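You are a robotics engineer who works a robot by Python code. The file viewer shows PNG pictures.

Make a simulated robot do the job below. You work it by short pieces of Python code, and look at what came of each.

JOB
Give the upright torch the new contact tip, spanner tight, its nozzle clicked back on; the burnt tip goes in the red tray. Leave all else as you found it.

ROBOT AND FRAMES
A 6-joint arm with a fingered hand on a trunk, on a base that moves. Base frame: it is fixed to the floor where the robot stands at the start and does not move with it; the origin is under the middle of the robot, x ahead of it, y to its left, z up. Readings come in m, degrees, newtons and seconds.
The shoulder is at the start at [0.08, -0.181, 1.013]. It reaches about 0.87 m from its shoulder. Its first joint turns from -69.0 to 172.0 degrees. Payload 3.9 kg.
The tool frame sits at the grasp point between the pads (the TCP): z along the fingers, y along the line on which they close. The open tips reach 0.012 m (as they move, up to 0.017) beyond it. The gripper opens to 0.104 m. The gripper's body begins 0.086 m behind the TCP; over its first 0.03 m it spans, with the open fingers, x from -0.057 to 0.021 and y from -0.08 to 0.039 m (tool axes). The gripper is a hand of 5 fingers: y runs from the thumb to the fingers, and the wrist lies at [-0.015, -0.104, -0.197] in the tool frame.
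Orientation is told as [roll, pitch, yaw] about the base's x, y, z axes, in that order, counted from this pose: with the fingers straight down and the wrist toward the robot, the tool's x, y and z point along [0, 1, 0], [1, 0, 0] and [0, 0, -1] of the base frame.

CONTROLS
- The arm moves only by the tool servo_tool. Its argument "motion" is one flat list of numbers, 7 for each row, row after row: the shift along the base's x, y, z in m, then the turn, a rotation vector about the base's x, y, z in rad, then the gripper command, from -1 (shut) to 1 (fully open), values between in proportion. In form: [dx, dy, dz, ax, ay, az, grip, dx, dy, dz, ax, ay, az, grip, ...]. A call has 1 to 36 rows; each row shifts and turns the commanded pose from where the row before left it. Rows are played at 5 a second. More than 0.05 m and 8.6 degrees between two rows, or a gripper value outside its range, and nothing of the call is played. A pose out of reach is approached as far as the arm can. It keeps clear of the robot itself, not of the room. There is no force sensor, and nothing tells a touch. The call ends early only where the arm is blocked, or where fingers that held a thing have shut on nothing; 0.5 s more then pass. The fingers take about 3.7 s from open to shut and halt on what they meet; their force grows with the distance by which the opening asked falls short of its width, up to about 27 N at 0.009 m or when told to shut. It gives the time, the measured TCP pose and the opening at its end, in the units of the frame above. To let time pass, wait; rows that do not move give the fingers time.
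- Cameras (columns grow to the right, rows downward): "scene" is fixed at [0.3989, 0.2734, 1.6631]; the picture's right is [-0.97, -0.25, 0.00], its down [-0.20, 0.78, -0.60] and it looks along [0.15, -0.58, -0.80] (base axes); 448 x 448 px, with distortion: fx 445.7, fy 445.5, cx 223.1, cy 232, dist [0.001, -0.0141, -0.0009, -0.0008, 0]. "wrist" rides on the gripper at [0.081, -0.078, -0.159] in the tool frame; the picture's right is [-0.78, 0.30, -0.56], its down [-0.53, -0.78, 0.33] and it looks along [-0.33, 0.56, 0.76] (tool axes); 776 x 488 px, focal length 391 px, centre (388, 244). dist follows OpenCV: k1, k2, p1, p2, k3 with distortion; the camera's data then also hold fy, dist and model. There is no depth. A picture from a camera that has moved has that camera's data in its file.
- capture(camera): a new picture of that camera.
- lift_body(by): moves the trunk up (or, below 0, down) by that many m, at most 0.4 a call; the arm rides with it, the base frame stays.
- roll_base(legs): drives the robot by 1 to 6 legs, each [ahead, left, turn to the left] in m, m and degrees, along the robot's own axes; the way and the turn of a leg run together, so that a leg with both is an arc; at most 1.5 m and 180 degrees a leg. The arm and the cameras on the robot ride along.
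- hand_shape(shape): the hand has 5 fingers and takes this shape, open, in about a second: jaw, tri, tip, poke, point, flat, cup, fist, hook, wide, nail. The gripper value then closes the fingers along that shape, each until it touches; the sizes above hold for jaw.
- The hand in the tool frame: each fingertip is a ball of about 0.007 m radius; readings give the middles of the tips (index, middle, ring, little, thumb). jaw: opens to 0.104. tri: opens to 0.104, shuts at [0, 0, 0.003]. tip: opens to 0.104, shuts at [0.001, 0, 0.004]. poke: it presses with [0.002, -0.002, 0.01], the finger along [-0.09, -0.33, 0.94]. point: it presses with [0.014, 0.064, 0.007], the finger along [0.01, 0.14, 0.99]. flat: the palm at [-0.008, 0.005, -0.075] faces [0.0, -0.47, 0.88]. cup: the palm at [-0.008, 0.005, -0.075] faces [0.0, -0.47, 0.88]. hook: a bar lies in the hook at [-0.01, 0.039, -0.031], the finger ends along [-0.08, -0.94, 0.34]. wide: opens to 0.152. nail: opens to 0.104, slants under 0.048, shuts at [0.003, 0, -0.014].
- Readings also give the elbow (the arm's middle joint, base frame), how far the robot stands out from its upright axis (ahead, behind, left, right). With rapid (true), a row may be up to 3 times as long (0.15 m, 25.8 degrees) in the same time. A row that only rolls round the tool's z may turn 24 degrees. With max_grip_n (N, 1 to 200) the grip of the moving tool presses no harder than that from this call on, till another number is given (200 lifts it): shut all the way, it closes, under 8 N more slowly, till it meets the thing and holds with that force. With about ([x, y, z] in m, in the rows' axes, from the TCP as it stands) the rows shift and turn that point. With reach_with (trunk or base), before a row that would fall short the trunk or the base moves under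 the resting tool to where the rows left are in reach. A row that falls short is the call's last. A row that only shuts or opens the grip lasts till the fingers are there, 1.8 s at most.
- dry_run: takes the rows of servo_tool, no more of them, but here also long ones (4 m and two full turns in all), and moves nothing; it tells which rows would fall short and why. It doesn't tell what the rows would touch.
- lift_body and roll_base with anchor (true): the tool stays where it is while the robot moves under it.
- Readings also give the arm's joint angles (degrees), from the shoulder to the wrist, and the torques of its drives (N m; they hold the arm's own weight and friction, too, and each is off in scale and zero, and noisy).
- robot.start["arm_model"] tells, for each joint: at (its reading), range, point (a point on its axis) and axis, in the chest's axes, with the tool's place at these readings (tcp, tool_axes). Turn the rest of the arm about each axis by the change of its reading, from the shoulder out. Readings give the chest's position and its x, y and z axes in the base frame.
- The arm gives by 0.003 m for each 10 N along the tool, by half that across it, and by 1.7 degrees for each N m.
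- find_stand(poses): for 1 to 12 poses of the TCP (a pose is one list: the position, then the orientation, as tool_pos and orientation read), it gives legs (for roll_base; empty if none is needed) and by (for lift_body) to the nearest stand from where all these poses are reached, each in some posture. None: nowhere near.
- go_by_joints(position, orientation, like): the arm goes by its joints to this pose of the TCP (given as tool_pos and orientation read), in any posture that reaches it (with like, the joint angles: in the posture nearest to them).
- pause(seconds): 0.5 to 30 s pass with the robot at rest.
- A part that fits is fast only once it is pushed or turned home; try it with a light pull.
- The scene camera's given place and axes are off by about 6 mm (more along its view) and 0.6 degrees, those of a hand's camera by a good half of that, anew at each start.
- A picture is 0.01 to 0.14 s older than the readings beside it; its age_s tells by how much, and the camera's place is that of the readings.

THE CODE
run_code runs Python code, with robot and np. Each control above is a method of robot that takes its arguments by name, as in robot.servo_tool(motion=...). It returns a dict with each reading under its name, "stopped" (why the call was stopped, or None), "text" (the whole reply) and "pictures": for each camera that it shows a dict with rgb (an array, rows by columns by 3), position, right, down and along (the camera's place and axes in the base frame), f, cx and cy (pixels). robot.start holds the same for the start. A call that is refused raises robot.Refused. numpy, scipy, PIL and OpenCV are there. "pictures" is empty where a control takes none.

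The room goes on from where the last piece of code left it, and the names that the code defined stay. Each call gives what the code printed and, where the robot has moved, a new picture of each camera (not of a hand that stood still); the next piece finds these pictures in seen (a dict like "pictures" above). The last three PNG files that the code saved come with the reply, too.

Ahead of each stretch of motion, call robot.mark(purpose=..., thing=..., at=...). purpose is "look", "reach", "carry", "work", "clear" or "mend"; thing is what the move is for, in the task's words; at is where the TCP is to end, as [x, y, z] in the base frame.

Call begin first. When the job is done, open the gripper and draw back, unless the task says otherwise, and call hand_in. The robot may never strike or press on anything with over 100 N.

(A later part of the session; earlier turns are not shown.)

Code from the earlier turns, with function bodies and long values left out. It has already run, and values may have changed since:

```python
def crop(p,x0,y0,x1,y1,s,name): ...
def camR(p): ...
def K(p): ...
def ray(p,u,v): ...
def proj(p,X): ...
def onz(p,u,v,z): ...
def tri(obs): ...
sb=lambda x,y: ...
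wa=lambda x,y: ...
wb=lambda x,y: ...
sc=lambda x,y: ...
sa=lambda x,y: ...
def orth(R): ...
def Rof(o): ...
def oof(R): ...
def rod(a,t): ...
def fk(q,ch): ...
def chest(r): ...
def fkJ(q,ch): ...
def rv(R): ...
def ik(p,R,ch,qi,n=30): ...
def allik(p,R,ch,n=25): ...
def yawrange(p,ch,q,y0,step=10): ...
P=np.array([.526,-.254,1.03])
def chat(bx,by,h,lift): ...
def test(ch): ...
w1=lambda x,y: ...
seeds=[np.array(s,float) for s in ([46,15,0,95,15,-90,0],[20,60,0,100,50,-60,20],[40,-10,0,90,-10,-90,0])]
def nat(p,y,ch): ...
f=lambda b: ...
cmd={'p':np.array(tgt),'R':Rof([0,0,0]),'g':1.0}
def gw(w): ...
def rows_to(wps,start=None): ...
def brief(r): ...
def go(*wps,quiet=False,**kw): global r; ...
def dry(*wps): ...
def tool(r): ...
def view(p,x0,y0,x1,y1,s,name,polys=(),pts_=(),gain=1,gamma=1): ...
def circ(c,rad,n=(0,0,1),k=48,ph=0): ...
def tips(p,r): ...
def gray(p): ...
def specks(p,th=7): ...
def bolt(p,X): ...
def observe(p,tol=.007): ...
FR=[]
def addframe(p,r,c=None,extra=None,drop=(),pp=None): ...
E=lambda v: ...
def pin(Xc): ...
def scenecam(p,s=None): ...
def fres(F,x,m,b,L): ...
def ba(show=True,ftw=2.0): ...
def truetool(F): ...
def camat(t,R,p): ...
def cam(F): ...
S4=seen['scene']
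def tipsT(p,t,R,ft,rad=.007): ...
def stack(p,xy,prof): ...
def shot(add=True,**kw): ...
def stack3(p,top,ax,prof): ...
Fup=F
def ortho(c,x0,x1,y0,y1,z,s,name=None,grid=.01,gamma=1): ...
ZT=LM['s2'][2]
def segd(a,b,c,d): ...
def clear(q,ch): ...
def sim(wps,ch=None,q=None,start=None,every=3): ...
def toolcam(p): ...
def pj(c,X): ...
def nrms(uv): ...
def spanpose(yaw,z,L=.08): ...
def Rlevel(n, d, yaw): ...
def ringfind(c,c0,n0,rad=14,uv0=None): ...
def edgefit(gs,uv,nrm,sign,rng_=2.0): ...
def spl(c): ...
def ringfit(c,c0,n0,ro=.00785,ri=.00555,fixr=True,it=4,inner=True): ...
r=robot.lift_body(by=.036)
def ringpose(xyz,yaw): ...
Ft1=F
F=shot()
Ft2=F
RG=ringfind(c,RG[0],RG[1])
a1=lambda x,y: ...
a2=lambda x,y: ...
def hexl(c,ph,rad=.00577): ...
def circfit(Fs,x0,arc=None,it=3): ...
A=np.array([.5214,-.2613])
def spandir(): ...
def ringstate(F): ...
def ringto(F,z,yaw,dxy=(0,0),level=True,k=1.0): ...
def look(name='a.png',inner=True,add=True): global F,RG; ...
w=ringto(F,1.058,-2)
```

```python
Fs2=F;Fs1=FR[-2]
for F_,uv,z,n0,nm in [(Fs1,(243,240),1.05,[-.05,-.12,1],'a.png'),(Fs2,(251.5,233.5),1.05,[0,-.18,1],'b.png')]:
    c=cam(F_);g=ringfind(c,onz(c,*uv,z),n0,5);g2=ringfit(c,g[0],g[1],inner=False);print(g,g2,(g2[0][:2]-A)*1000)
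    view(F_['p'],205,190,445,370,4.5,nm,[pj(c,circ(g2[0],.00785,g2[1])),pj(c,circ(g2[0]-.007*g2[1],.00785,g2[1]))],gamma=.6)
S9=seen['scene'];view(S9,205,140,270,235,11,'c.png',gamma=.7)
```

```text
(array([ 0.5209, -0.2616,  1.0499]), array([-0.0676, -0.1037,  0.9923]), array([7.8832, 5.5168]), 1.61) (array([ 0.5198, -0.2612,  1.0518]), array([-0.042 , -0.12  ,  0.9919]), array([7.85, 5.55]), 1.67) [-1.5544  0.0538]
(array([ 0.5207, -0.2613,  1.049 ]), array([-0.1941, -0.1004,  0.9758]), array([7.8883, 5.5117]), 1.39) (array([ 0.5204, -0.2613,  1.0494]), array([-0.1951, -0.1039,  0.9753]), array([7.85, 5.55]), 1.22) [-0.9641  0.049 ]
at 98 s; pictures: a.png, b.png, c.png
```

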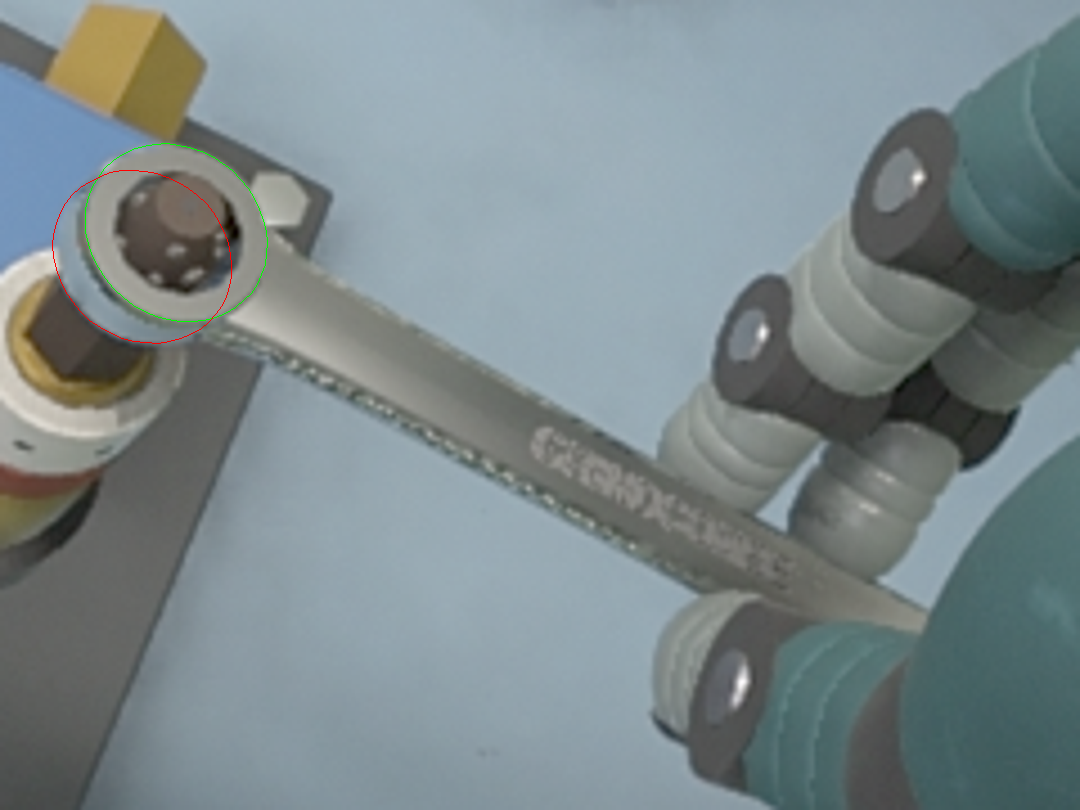

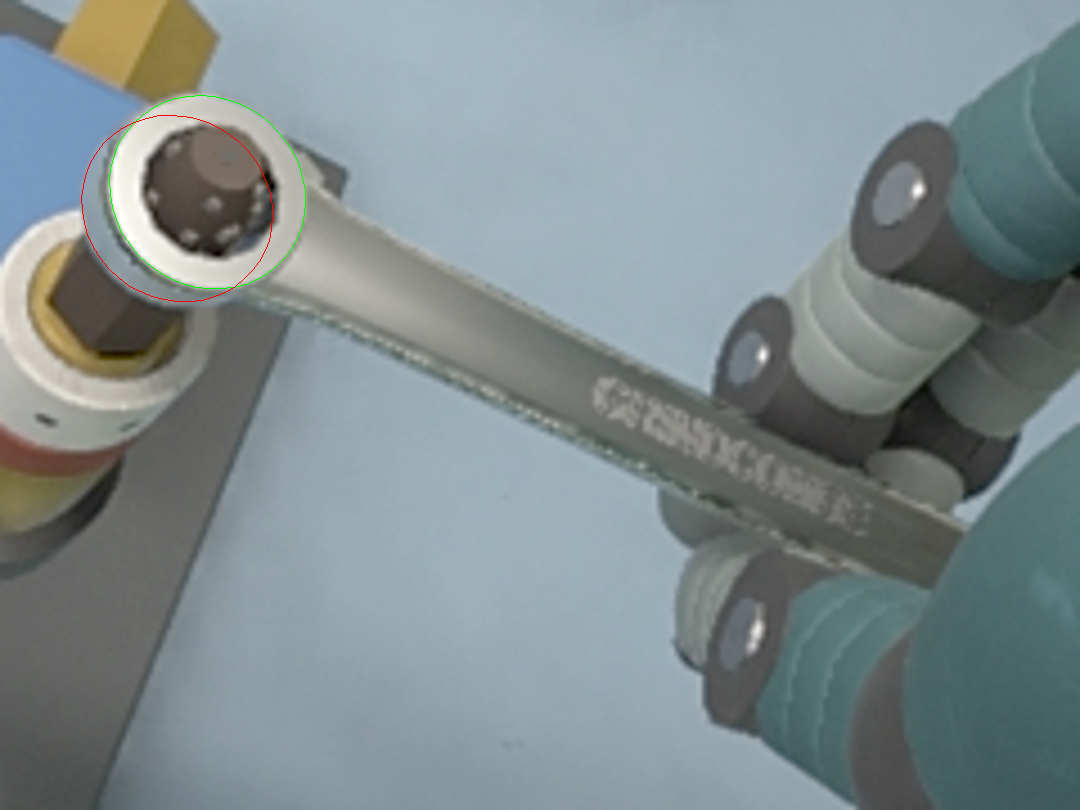

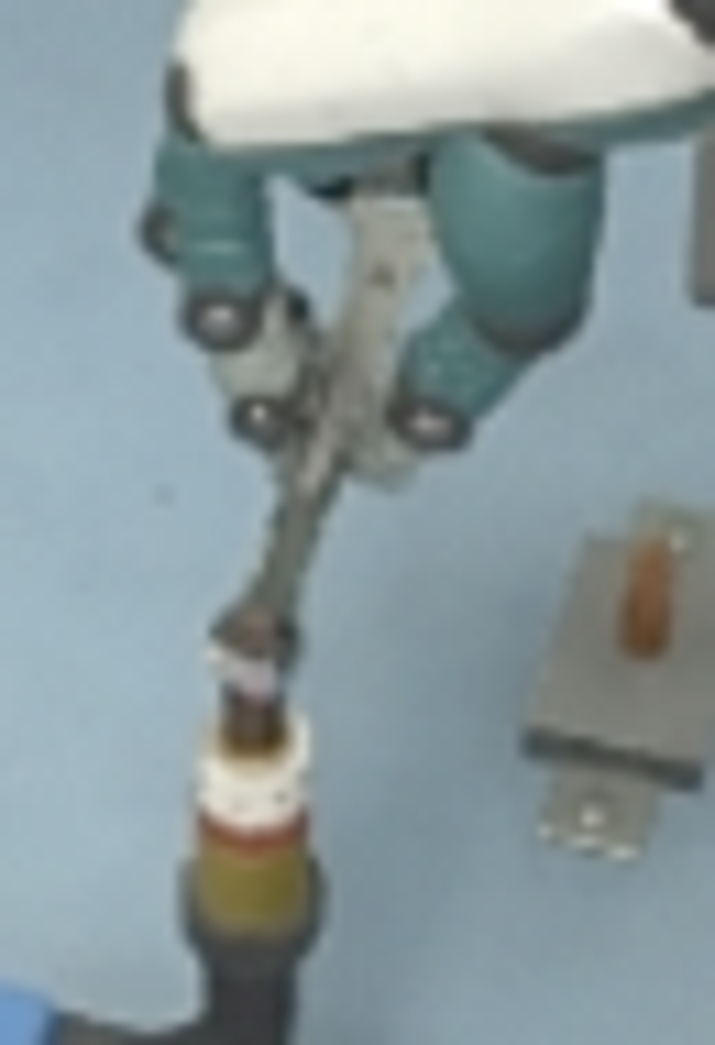

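```python
view(Fs2['p'],345,440,400,478,18,'a.png',gamma=.6)
view(Fup['p'],350,460,395,488,20,'b.png',gamma=.6)
for n,p_,q_ in [('A',(499,360),(378,493)),('B',(535,338),(406,466)),('C',(584,403),(460,535)),('D',(634,361),(498,490)),('E',(650,398),(526,535)),('F',(600,427),(475,570)),('G',(568,436),(447,578))]:
    X,e=tri([(cam(Ft1),*a1(*p_)),(cam(Ft2),*a2(*q_))]);d=X[:2]-A;print(n,X[2].round(4),(np.linalg.norm(d)*1000).round(1),np.degrees(np.arctan2(d[1],d[0])).round(0),e)
```

```text
A 1.0433 5.1 128.0 [0.0001, 0.0001]
B 1.0477 4.8 130.0 [0.0, 0.0]
C 1.0468 4.5 -177.0 [0.0, 0.0]
D 1.0523 3.7 -174.0 [0.0001, 0.0001]
E 1.0482 4.3 -139.0 [0.0001, 0.0001]
F 1.0448 4.9 -158.0 [0.0002, 0.0002]
G 1.0429 5.0 -169.0 [0.0001, 0.0001]
at 98 s; pictures: a.png, b.png
```

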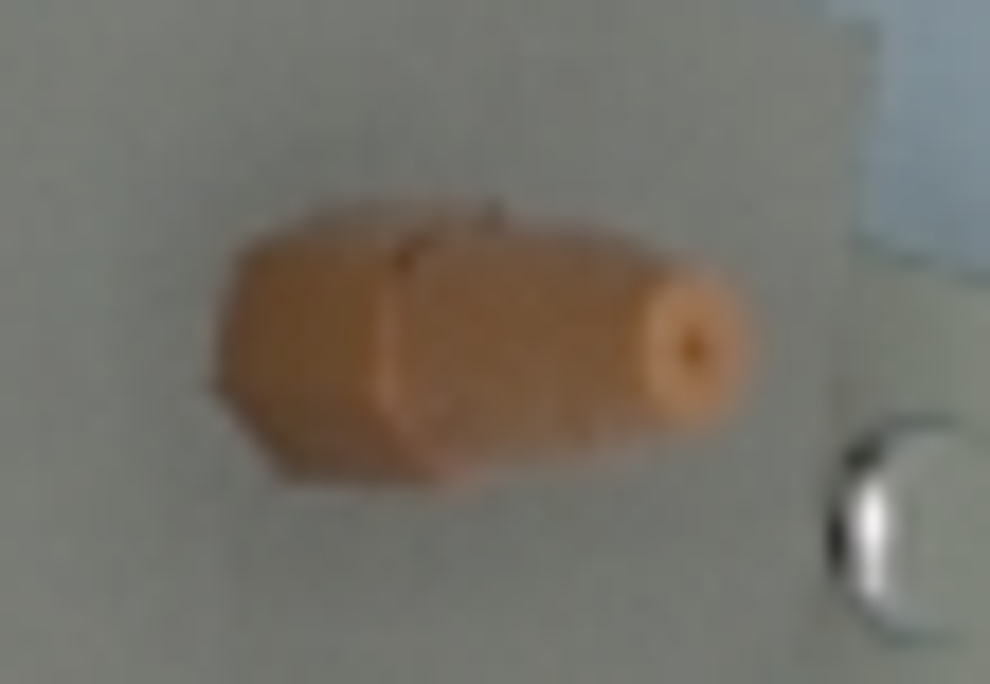

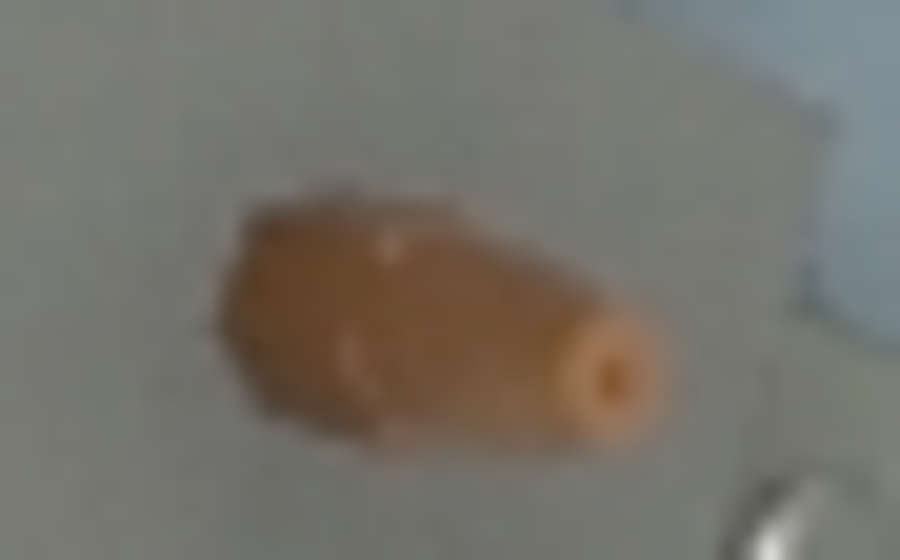

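```python
RW=(np.array([.5207,-.2613,1.049]),np.array([-.19,-.1,.976]))
def lookw(name='a.png',z=None,n0=None,rad=14,wide=None):
    global F,RW,RG
    F=shot(drop=['b3']);c=cam(F)
    c0=np.array([A[0],A[1],RW[0][2] if z is None else z]);RW=ringfind(c,c0,[0,0,1] if n0 is None else n0,rad)
    t,R=truetool(F);RG=(R.T@(RW[0]-t),R.T@RW[1],*RW[2:]);ringstate(F)
    u,v=pj(c,RW[0]).astype(int);view(F['p'],u-50,v-45,u+50,v+55,8,name,[pj(c,circ(RW[0],.00785,RW[1]))],gamma=.6)
    if wide: view(F['p'],170,180,450,390,4,wide,gamma=.7)
robot.mark(purpose='mend',thing='spanner',at=(cmd['p']+[-.0007,-.018,.0073]).tolist())
go(dict(p=cmd['p']+[0,-.003,.004],n=2),dict(p=cmd['p']+[-.0007,-.018,.0073],n=5));print(r['fingertips'])
lookw(z=1.046,wide='b.png')
```

```text
t 99.9 stopped None pos [0.52, -0.3512, 1.0377] ori [-0.7, -4.4, -9.0] w 0.0022 
 q [6.0, 49.3, 0.0, 112.2, 32.4, -73.9, 29.1] tau [10.09, 8.28, -0.33, 3.38, -1.44, 0.32, 0.07]
[[0.0088, 0.0042, 0.0028], [-0.0093, 0.0051, 0.002], [-0.0247, -0.0038, -0.0661], [-0.0373, -0.0056, -0.0704], [0.0013, -0.0046, 0.0025]]
seen tool [ 0.5204 -0.351   1.037 ] [-0.72 -4.43 -8.95] err mm [ 0.68 -1.54  1.08] n 8 bad [] max 2.6
ring mid off mm [0.5  0.03] top z 1.0502 tilt [8.7 2.9] yaw -0.5 | in tool [ 0.0889 -0.0109 -0.0153] [ 0.0616  0.2179 -0.974 ] (array([7.9039, 5.4961]), 1.18)
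at 100 s; pictures: scene, wrist, a.png, b.png
```

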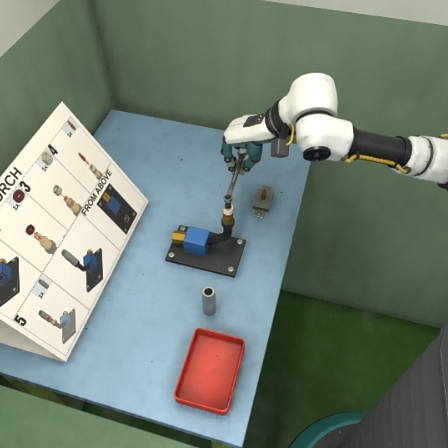

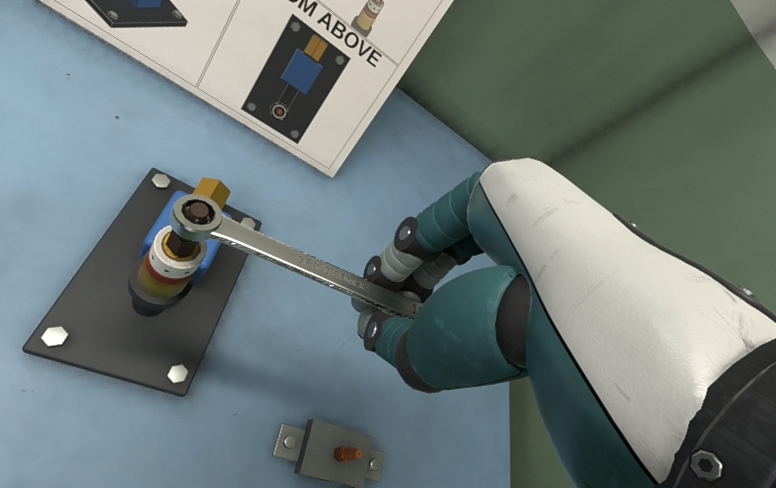

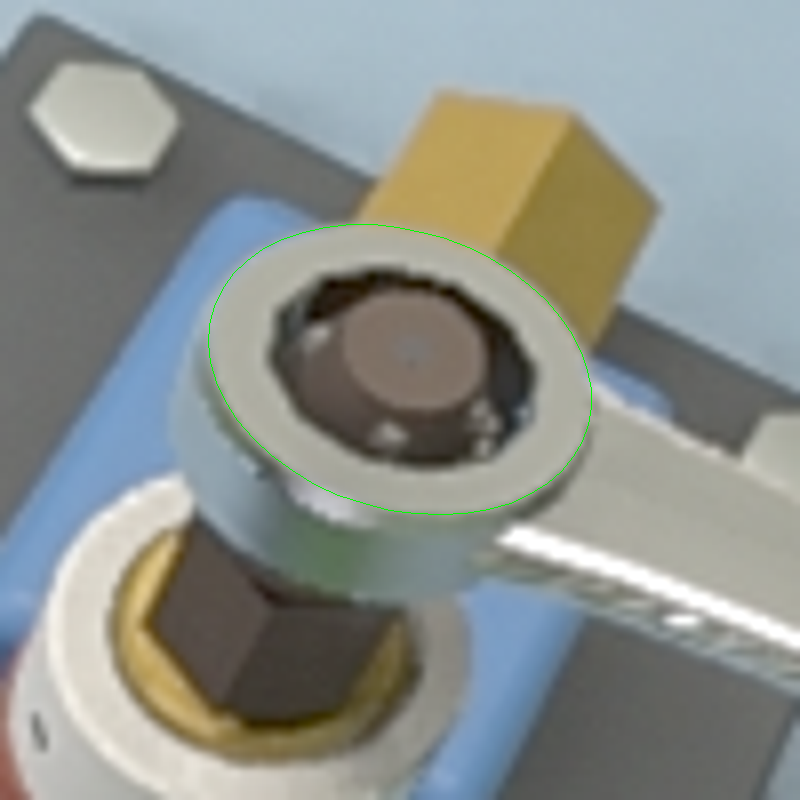

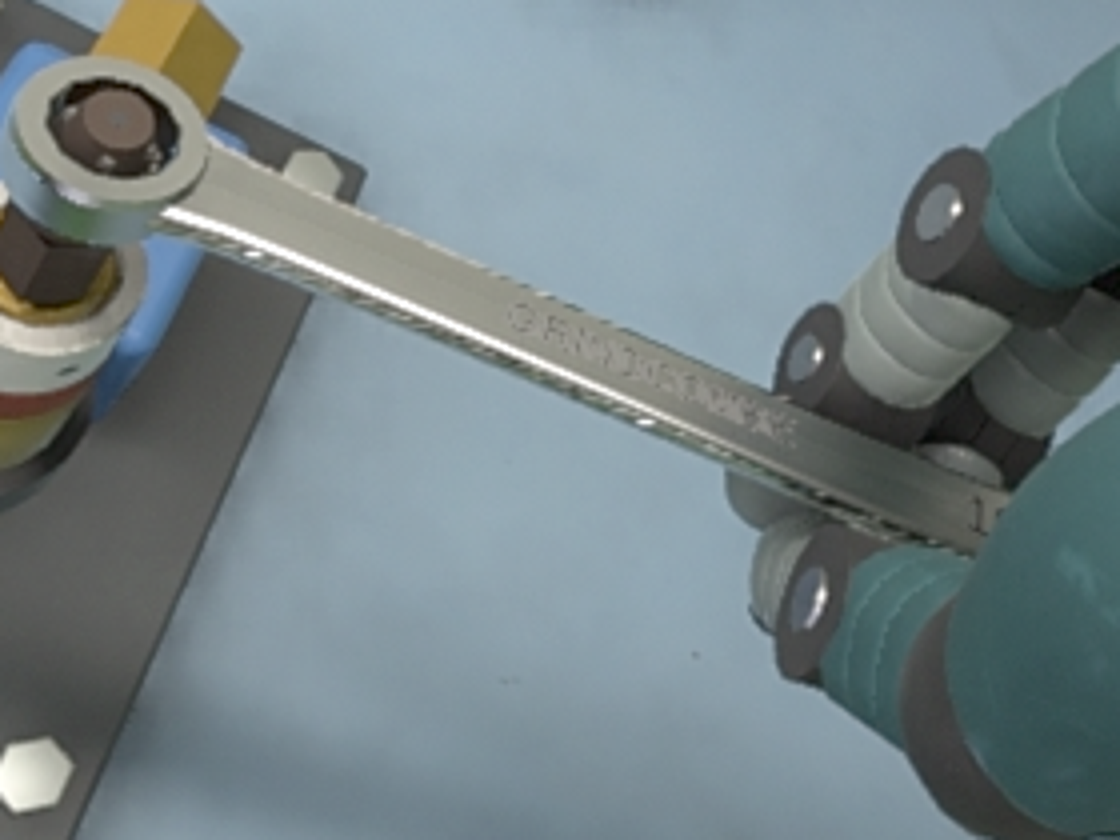

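```python
chn=chest(r)
for nm,p_ in [('tray-',[.49,-.04,.885]),('tray0',[.49,0,.885]),('tray+',[.49,.03,.885]),('traycorner',[.52,-.05,.885]),('holder',[.478,-.41,.875]),('blue',[.60,-.264,.915]),('table',[.58,-.42,.862]),('table',[.48,-.54,.862]),('table',[.60,-.12,.862])]:
    b=nat(p_,20,chn);print(nm,yawrange(np.array(p_),chn,b[0],20,5))
ortho(cam(F),.44,.52,-.50,-.37,ZT+.015,7000,'a.png')
ortho(cam(FR[0]),.44,.52,-.50,-.37,ZT+.015,7000,'b.png')
```

```text
tray- ([0, 105], np.float64(0.114))
tray0 ([20, 110], np.float64(0.111))
tray+ ([20, 20], 1)
traycorner ([-15, 115], np.float64(0.083))
holder ([-155, 80], np.float64(0.017))
blue ([-115, 75], np.float64(0.022))
table ([-95, 25], np.float64(0.026))
table ([-115, 20], np.float64(0.026))
table ([-100, 85], np.float64(0.01))
at 100 s; pictures: a.png, b.png
```

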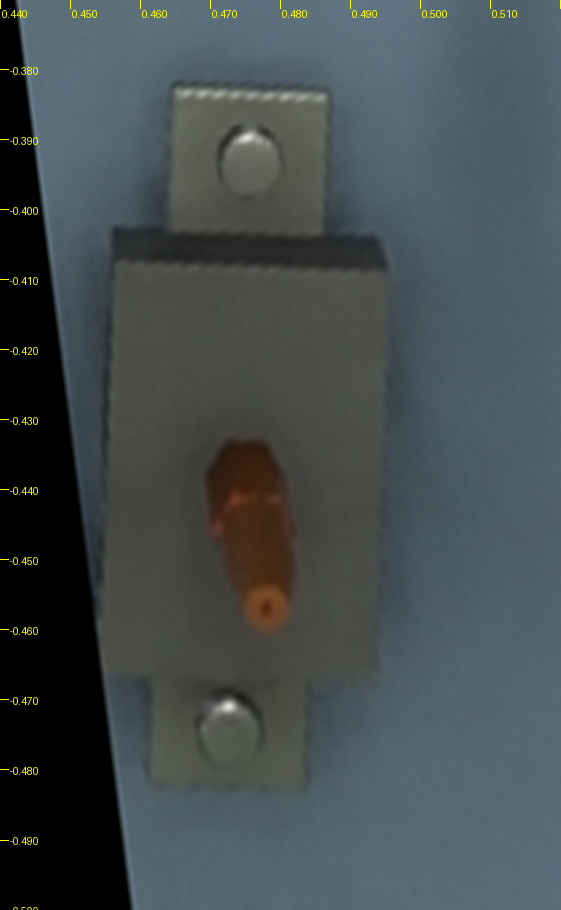

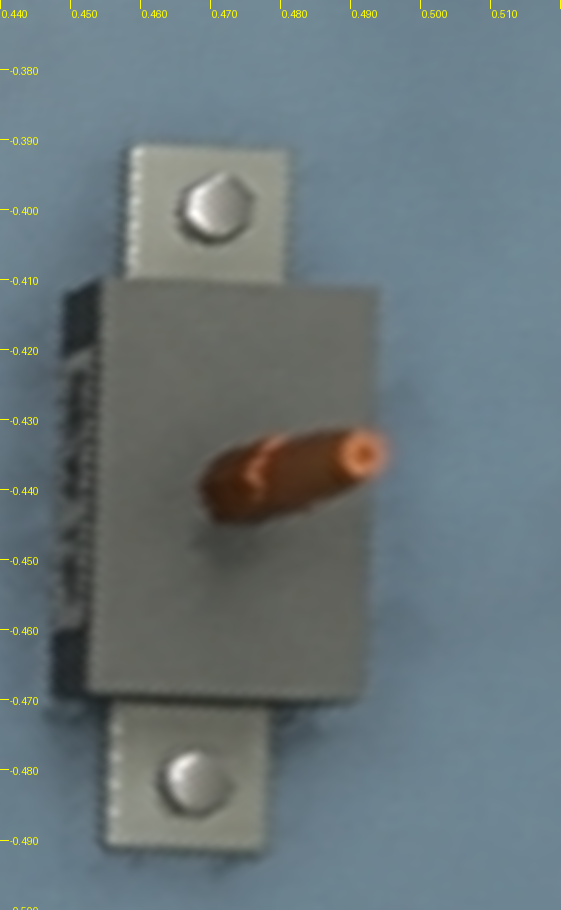

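```python
def reach(ch,p_,y):
    b=nat(p_,0,ch)
    if b is None: return None
    q=b[0]
    for yy in np.linspace(0,y,10):
        q,e,m,sv=ik(np.array(p_),Rof([0,0,yy]),ch,q)
    return None if e>2e-4 else (int(m),round(float(sv),3))
seeds.append(np.array([50,-10,0,70,-30,-90,60.]))
for bx,by,h in [(.02,.064,3.4),(.02,.064,12),(.02,.12,8),(.02,.16,3.4),(.02,.2,0),(.02,.2,3.4),(.04,.2,-3),(.04,.24,-5),(0,.16,5),(.06,.22,-8)]:
    ch=chat(bx,by,h,.3);b=nat(P,0,ch)
    print(bx,by,h,'torch',b and yawrange(P,ch,b[0],0),'up',f(nat([.521,-.261,1.125],0,ch)),'tray',[reach(ch,[.49,y,.885],-92) for y in(-.03,.0,.03)],'hold',[f(nat([.4735,-.44,.885],y,ch)) for y in(0,-40)],'table',[f(nat([.64,.052,.862],-94,chat(bx-.012,by,h,l))) for l in (.22,.17,.12)])
```

```text
0.02 0.064 3.4 torch ([-80, 80], np.float64(0.085)) up (12, 0.066) tray [(-3, 0.108), (-6, 0.1), (-8, 0.092)] hold [(55, 0.079), (51, 0.105)] table [None, None, (-4, 0.033)]
0.02 0.064 12 torch ([-60, 100], np.float64(0.012)) up None tray [(3, 0.122), (0, 0.115), (-2, 0.107)] hold [(26, 0.018), (41, 0.056)] table [None, (4, 0.046), (-1, 0.07)]
0.02 0.12 8 torch ([-70, 90], np.float64(0.042)) up None tray [(6, 0.128), (2, 0.122), (0, 0.115)] hold [(51, 0.052), (53, 0.074)] table [None, (5, 0.058), (0, 0.078)]
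0.02 0.16 3.4 torch ([-90, 80], np.float64(0.064)) up (32, 0.046) tray [(7, 0.127), (3, 0.122), (0, 0.116)] hold [(63, 0.06), (62, 0.084)] table [None, (4, 0.056), (2, 0.076)]
0.02 0.2 0 torch ([-110, 80], np.float64(0.039)) up (28, 0.066) tray [(8, 0.127), (5, 0.123), (1, 0.118)] hold [(42, 0.038), (59, 0.076)] table [None, (4, 0.055), (3, 0.076)]
0.02 0.2 3.4 torch ([-100, 80], np.float64(0.046)) up (38, 0.038) tray [(12, 0.132), (8, 0.129), (4, 0.124)] hold [(47, 0.042), (63, 0.073)] table [(8, 0.032), (7, 0.068), (2, 0.086)]
0.04 0.2 -3 torch ([-100, 70], np.float64(0.061)) up (25, 0.07) tray [(5, 0.129), (1, 0.124), (-1, 0.119)] hold [(46, 0.045), (62, 0.082)] table [(2, 0.029), (1, 0.065), (0, 0.082)]
0.04 0.24 -5 torch ([-120, 70], np.float64(0.031)) up (25, 0.078) tray [(8, 0.13), (4, 0.127), (1, 0.123)] hold [None, (46, 0.058)] table [(4, 0.033), (2, 0.068), (1, 0.085)]
0 0.16 5 torch ([-90, 80], np.float64(0.056)) up (31, 0.051) tray [(9, 0.122), (6, 0.118), (2, 0.112)] hold [(59, 0.056), (62, 0.082)] table [None, (6, 0.035), (4, 0.064)]
0.06 0.22 -8 torch ([-110, 70], np.float64(0.055)) up (21, 0.083) tray [(2, 0.13), (-1, 0.125), (-4, 0.12)] hold [(32, 0.025), (56, 0.077)] table [(0, 0.043), (-2, 0.072), (-4, 0.086)]
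at 100 s; pictures: none, as the robot has not moved
```

```python
p1=cmd['p']+[.0005,.0275,-.003]
go(dict(p=p1,o=[0,-4.4,-4],n=7));print(r['fingertips'])
lookw(z=1.05,n0=RW[1],wide='b.png')
```

```text
t 101.8 stopped None pos [0.5212, -0.3233, 1.0345] ori [0.1, -4.5, -4.2] w 0.0022 
 q [6.7, 46.2, 0.0, 113.8, 33.4, -74.6, 24.6] tau [9.73, 6.85, -0.53, 3.92, -1.12, 0.47, 0.21]
[[0.0088, 0.0042, 0.0028], [-0.0093, 0.0051, 0.002], [-0.0247, -0.0038, -0.0661], [-0.0373, -0.0056, -0.0704], [0.0001, -0.0046, 0.003]]
seen tool [ 0.5215 -0.3237  1.0338] [ 0.1  -4.6  -4.01] err mm [ 1.26 -1.78  0.91] n 8 bad [] max 3.0
ring mid off mm [0.72 0.44] top z 1.0467 tilt [7.4 4. ] yaw 0.0 | in tool [ 0.0631 -0.0023 -0.0131] [ 0.0803  0.2022 -0.9761] (array([7.8792, 5.5208]), 1.4)
at 102 s; pictures: scene, wrist, a.png, b.png
```

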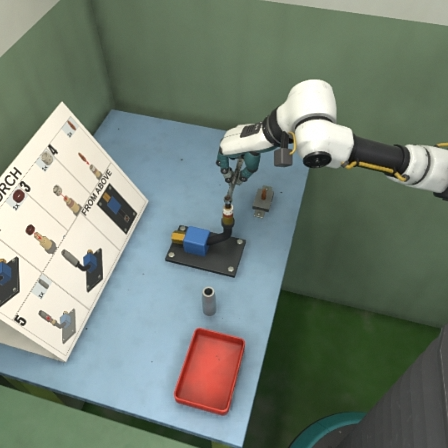

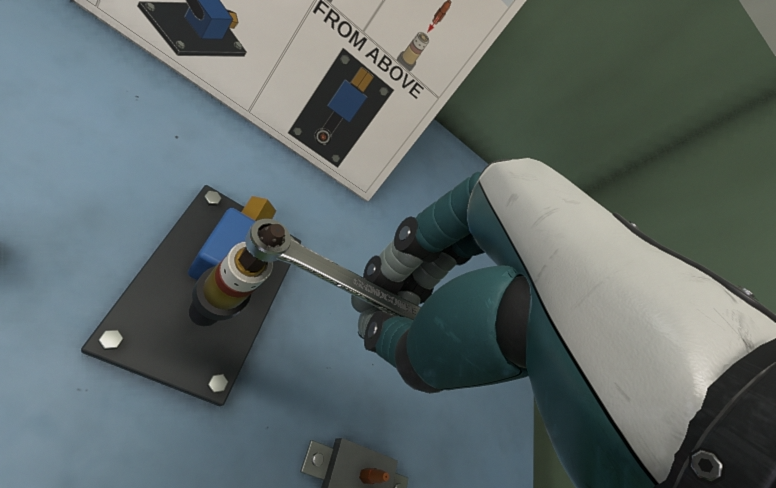

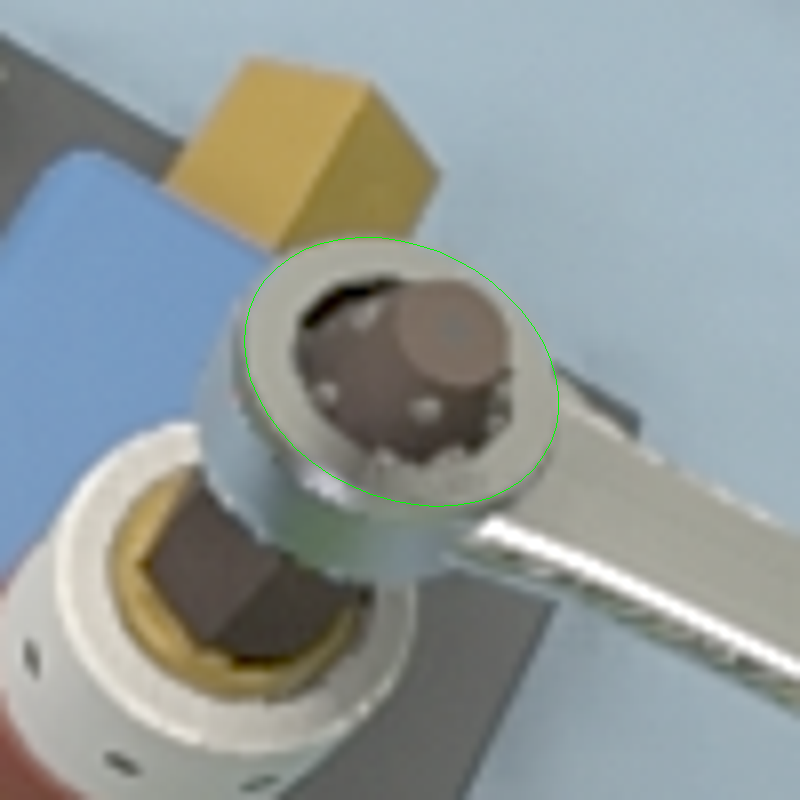

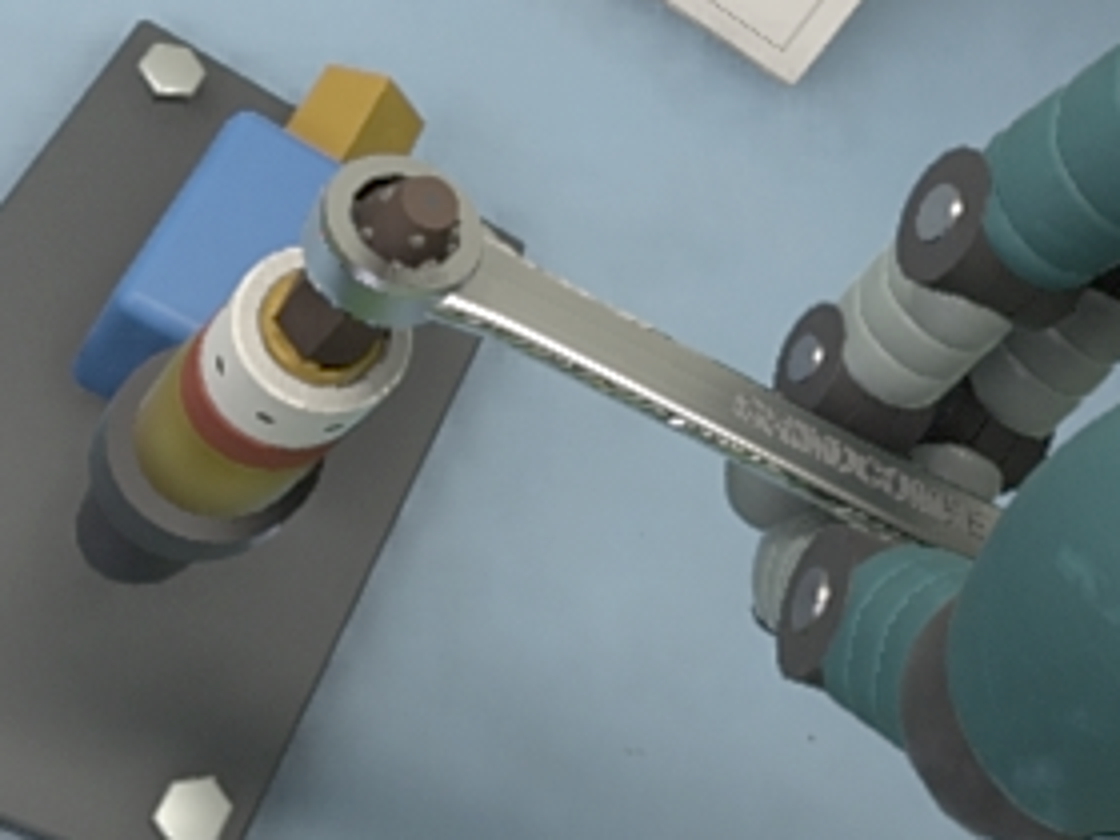

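```python
def spandir():
    d=RG[0]-RG[1]*.0035-np.array([0,-.0005,0]);d[2]=-(RG[1][0]*d[0]+RG[1][1]*d[1])/RG[1][2];return d
robot.mark(purpose='work',thing='burnt tip',at=ringto(F,1.039,-2)['p'].tolist())
w1_=ringto(F,1.0455,-2);w2_=ringto(F,1.039,-2);print(oof(w1_['R']),w1_['p'],cmd['p'])
go(dict(w1_,n=4),dict(w2_,n=5));print(r['fingertips'])
lookw(z=1.041,wide='b.png')
```

```text
[  4.5962 -11.4656  -4.2611] [ 0.5214 -0.3216  1.0272] [ 0.5202 -0.322   1.0329]
time: 103.7
tool_pos: [0.5224, -0.3241, 1.0236]
orientation: [4.6, -11.6, -4.5]
width: 0.0001
shape: tri
fingertips: [[0.009, 0.0036, 0.0035], [-0.0083, 0.0059, 0.0034], [-0.0249, -0.0074, -0.0562], [-0.0369, -0.0078, -0.0621], [-0.0005, -0.0054, 0.0017]]
joint angles: [-2.9, 52.3, 0.0, 114.6, 33.5, -57.3, 32.5]
joint torques: [8.6, 8.45, -0.18, 3.24, -1.24, 0.45, -0.01]
elbow: [0.0713, -0.3776, 1.1311]
joints allow a turn about the tool's z of: [100.0, -110.0]
trunk travel left (down, up): [-0.436, 0.022]
robot x, y, heading: [0.0191, 0.0639, 3.7]
stands out: [0.519, 0.301, 0.284, 0.525]
chest position: [-0.0122, 0.0552, 1.3327]
chest axes: [[0.9983, 0.0587, -0.0018], [-0.0587, 0.9983, 0.0037], [0.0021, -0.0036, 1.0]]
stopped in row 9: the held thing left the tool; the commanded pose is now the measured one
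[[0.009, 0.0036, 0.0035], [-0.0083, 0.0059, 0.0034], [-0.0249, -0.0074, -0.0562], [-0.0369, -0.0078, -0.0621], [-0.0005, -0.0054, 0.0017]]
seen tool [ 0.5225 -0.3237  1.0228] [  4.56 -11.57  -4.4 ] err mm [ 1.1  -2.11  2.06] n 8 bad [] max 3.5
ring mid off mm [18.42 -1.39] top z 1.0271 tilt [-17.9  -6.3] yaw -14.4 | in tool [0.0616 0.0122 0.003 ] [-0.0553 -0.1075 -0.9927] (array([7.7729, 5.6271]), 1.74)
at 104 s; pictures: scene, wrist, a.png, b.png
```

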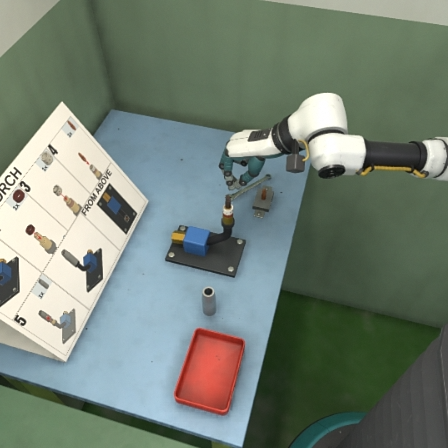

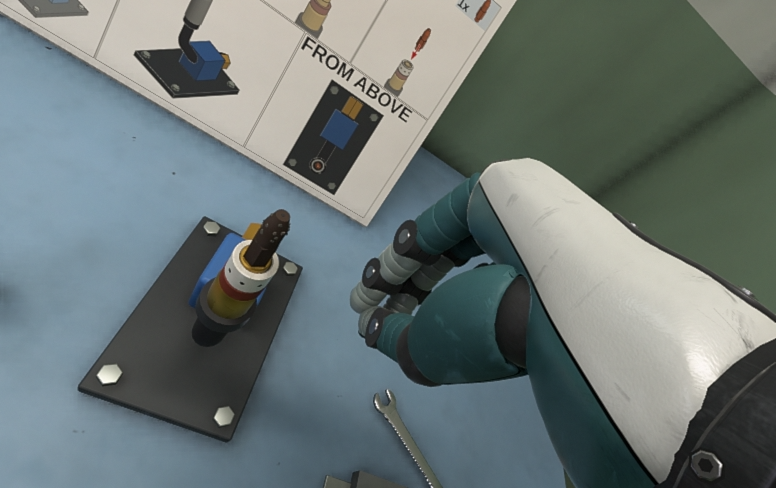

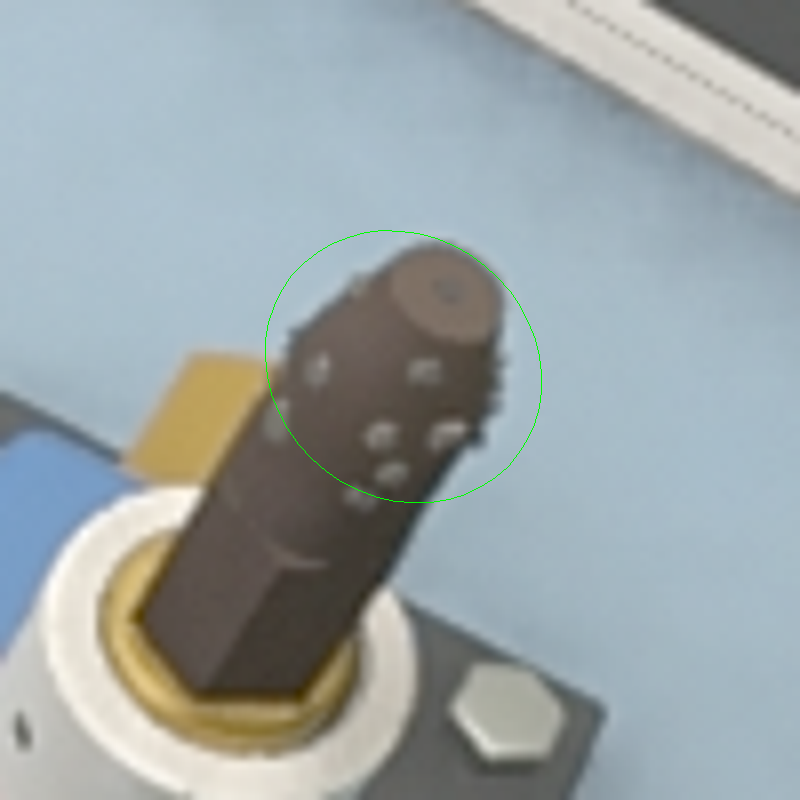

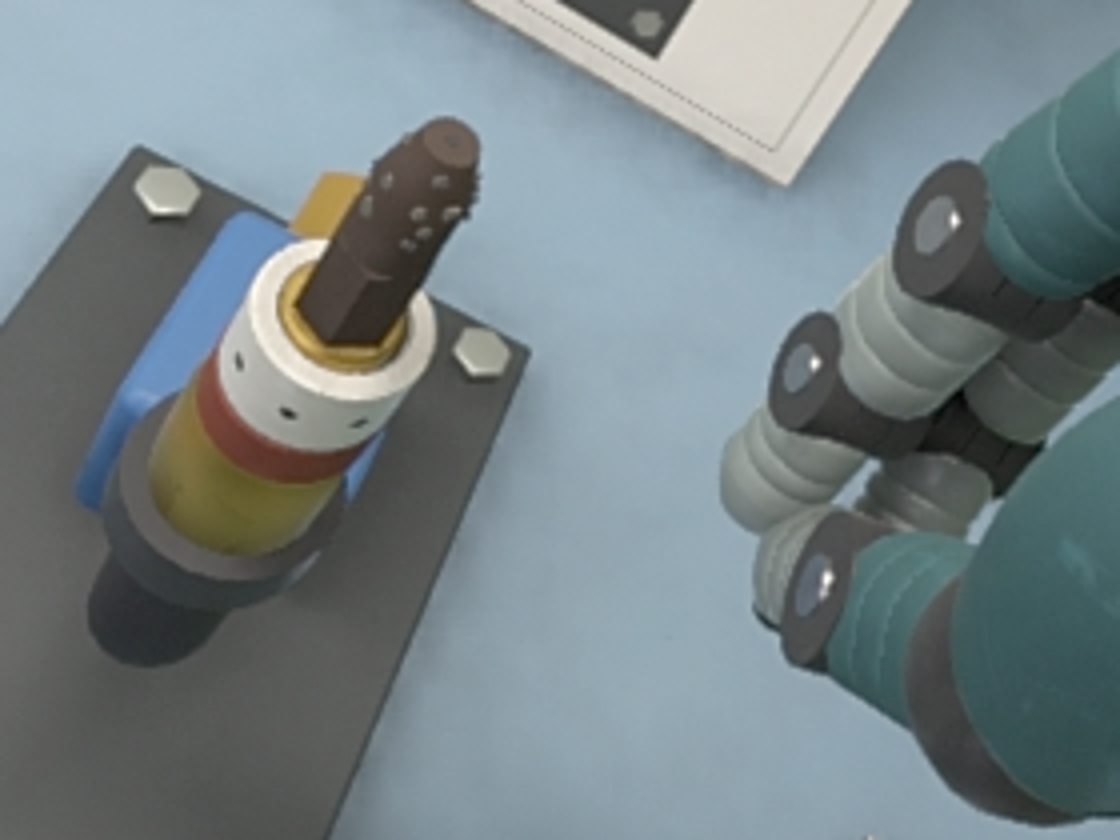

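```python
FR[-1]['c']=None
t,R=truetool(F);cmd['p']=t.copy();cmd['R']=R.copy()
S10=seen['scene']
ortho(scenecam(S10),.42,.60,-.57,-.37,ZT+.005,5000,'a.png')
ortho(cam(F),.42,.60,-.57,-.37,ZT+.005,5000,'b.png')
view(S10,215,160,290,225,12,'c.png')
```

```text
at 104 s; pictures: a.png, b.png, c.png
```

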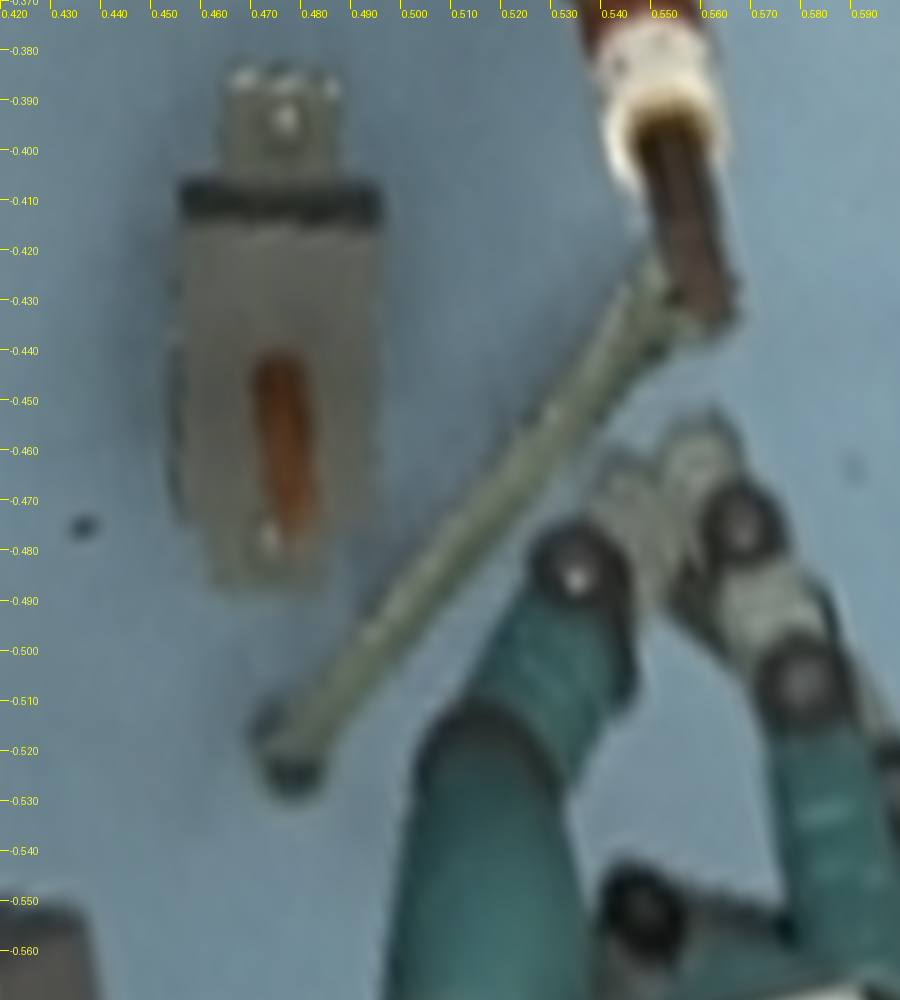

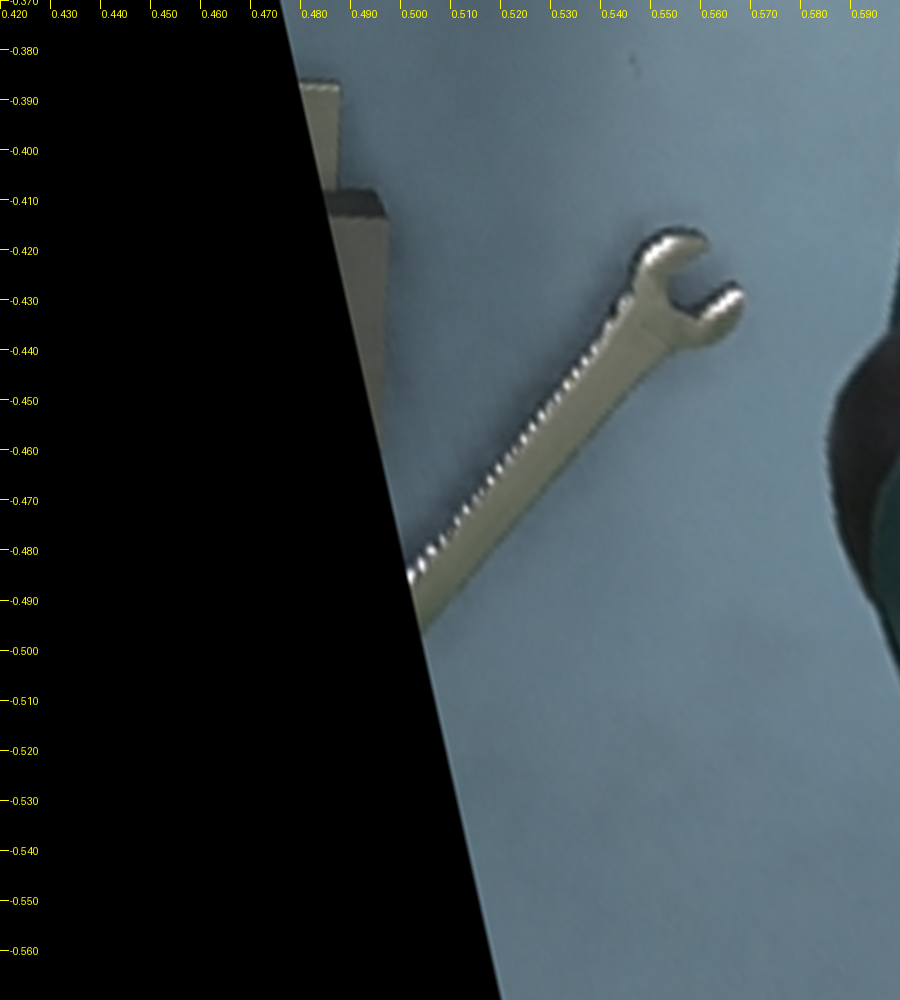

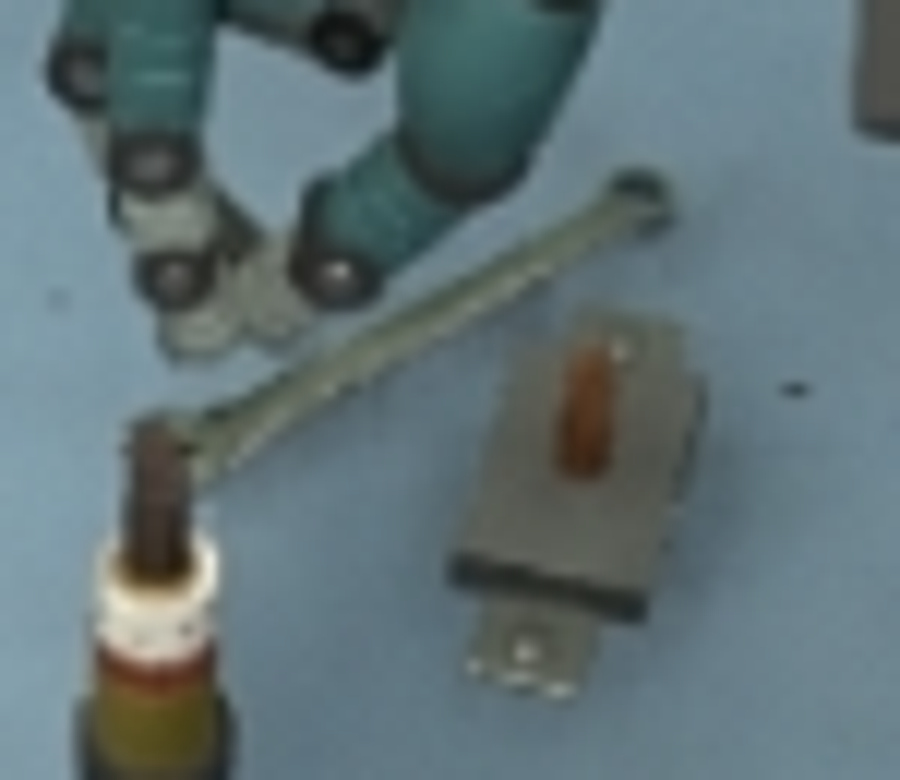

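```python
X,e=tri([(cam(F),375,326),(scenecam(S10),241.3,182.4)]);print('IP',R.T@(X-t),e)
t4,R4=truetool(FR[4]);sc_=scenecam(S4)
def onplane(c,u,v,p0,n):
    o,d=ray(c,u,v);return o+d*((p0-o)@n)/(d@n)
for nm,q_ in [('IPback',(815,455)),('prox',(828,340)),('MCPback',(845,250)),('base',(770,80))]:
    print(nm,R4.T@(onplane(sc_,185+q_[0]/12-.5,155+q_[1]/12-.5,t4,R4[:,0])-t4))
J=np.array([.5585,-.428]);hd=np.radians(48.8);D=np.array([np.cos(hd),np.sin(hd)]);Gp=J-D*.055;print(Gp)
wps=[dict(p=[.53,-.40,1.02],o=[0,-3,-15],g=gw(.019),gnow=True),dict(p=[.53,-.465,.96],o=[0,0,-38]),dict(p=[*Gp,.912],o=[0,0,-41.2],v=.016)]
sim(wps+[dict(p=[*Gp,.861])],every=1);dry(*wps,dict(p=[*Gp,.859]))
```

```text
IP [ 0.0072 -0.0134 -0.015 ] [0.0006, 0.0006]
IPback [ 0.     -0.0525 -0.0109]
prox [ 0.     -0.0532 -0.0358]
MCPback [ 0.     -0.0546 -0.0547]
base [ 0.     -0.0424 -0.0849]
[ 0.5223 -0.4694]
[ 0.5244 -0.3428  1.0221] [ 4. -9. -7.] [  0.  52.   0. 111.  34. -60.  31.] e 0.0 m 33 sv 0.066 [302, 151, 151, 72, 116]
[ 0.5262 -0.3618  1.0214] [  2.  -7. -10.] [  3.  51.   0. 108.  35. -64.  30.] e 0.0 m 35 sv 0.068 [294, 148, 148, 86, 111]
[ 0.5281 -0.3809  1.0207] [  1.  -5. -12.] [  6.  51.   0. 105.  34. -67.  29.] e 0.0 m 39 sv 0.071 [285, 146, 146, 100, 107]
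[ 0.53 -0.4   1.02] [  0.  -3. -15.] [  9.  50.   0. 101.  33. -70.  28.] e 0.0 m 42 sv 0.074 [274, 144, 144, 115, 105]
[ 0.53   -0.4163  1.005 ] [  0.  -2. -21.] [ 10.  47.   0.  98.  29. -71.  31.] e 0.0 m 44 sv 0.081 [266, 131, 131, 124, 93]
[ 0.53   -0.4325  0.99  ] [  0.  -1. -27.] [ 11.  45.   0.  94.  25. -71.  34.] e 0.0 m 43 sv 0.087 [257, 119, 119, 133, 84]
[ 0.53   -0.4487  0.975 ] [  0.  -1. -32.] [ 13.  43.   0.  89.  22. -71.  36.] e 0.0 m 43 sv 0.092 [248, 108, 108, 141, 79]
[ 0.53  -0.465  0.96 ] [  0.   0. -38.] [ 15.  41.   0.  84.  18. -71.  39.] e 0.0 m 44 sv 0.096 [237, 100, 100, 146, 81]
[ 0.5281 -0.4661  0.948 ] [  0.   0. -39.] [ 14.  41.   0.  83.  17. -69.  40.] e 0.0 m 45 sv 0.098 [238, 94, 94, 143, 76]
[ 0.5261 -0.4672  0.936 ] [  0.   0. -40.] [ 14.  40.   0.  81.  16. -68.  41.] e 0.0 m 46 sv 0.1 [238, 89, 89, 141, 71]
[ 0.5242 -0.4683  0.924 ] [  0.   0. -40.] [ 14.  39.   0.  80.  14. -67.  41.] e 0.0 m 48 sv 0.101 [238, 85, 85, 138, 68]
[ 0.5223 -0.4694  0.912 ] [  0.   0. -41.] [ 13.  38.   0.  78.  13. -65.  42.] e 0.0 m 49 sv 0.103 [238, 83, 83, 136, 67]
[ 0.5223 -0.4694  0.895 ] [  0.   0. -41.] [ 14.  37.   0.  76.  12. -63.  41.] e 0.0 m 52 sv 0.104 [236, 80, 80, 133, 66]
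[ 0.5223 -0.4694  0.878 ] [  0.   0. -41.] [ 14.  35.   0.  73.  11. -60.  41.] e 0.0 m 55 sv 0.104 [234, 79, 79, 130, 66]
[ 0.5223 -0.4694  0.861 ] [  0.   0. -41.] [ 14.  34.   0.  69.  10. -57.  41.] e 0.0 m 56 sv 0.102 [231, 79, 79, 129, 66]
15 every row is in reach
fingertips at the last pose, as now bent (base frame): [[0.531, -0.465, 0.855], [0.52, -0.479, 0.856], [0.501, -0.483, 0.916], [0.493, -0.491, 0.922], [0.52, -0.467, 0.857]]
at 104 s; pictures: scene, wrist
```

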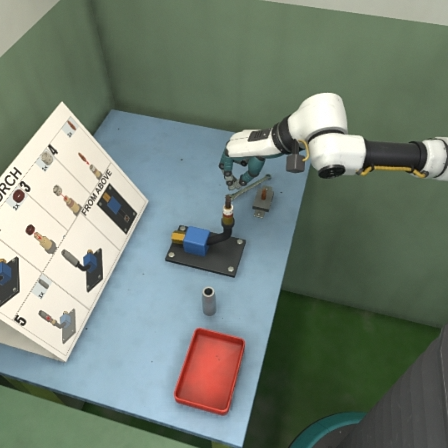

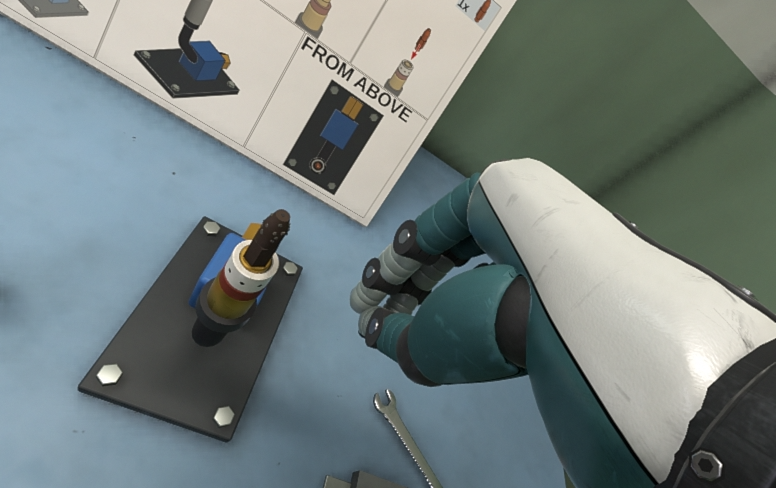

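```python
robot.mark(purpose='mend',thing='spanner',at=[*Gp.tolist(),.861])
wps[-1]=dict(p=[*Gp,.90],o=[0,0,-41.2],v=.016)
go(*wps,max_grip_n=12);print(r['fingertips'])
F=shot(add=False);Fj0=F
ortho(cam(F),.46,.58,-.52,-.40,ZT+.005,8000,'a.png')
```

```text
t 106.7 stopped None pos [0.5225, -0.4698, 0.9018] ori [-0.2, 0.2, -41.1] w 0.0183 
 q [12.5, 37.5, 0.0, 78.4, 12.3, -64.6, 42.2] tau [11.38, 8.28, -0.34, 4.09, -1.28, 0.33, 0.06]
[[0.0095, 0.0171, 0.0043], [-0.0088, 0.0159, 0.0037], [-0.0249, -0.0074, -0.0562], [-0.0361, -0.0088, -0.0615], [0.0007, -0.0182, 0.0034]]
seen tool [ 0.5224 -0.4698  0.9007] [ -0.21   0.22 -41.07] err mm [ 0.13 -0.44  0.71] n 3 bad [] max 1.5
at 107 s; pictures: scene, wrist, a.png
```

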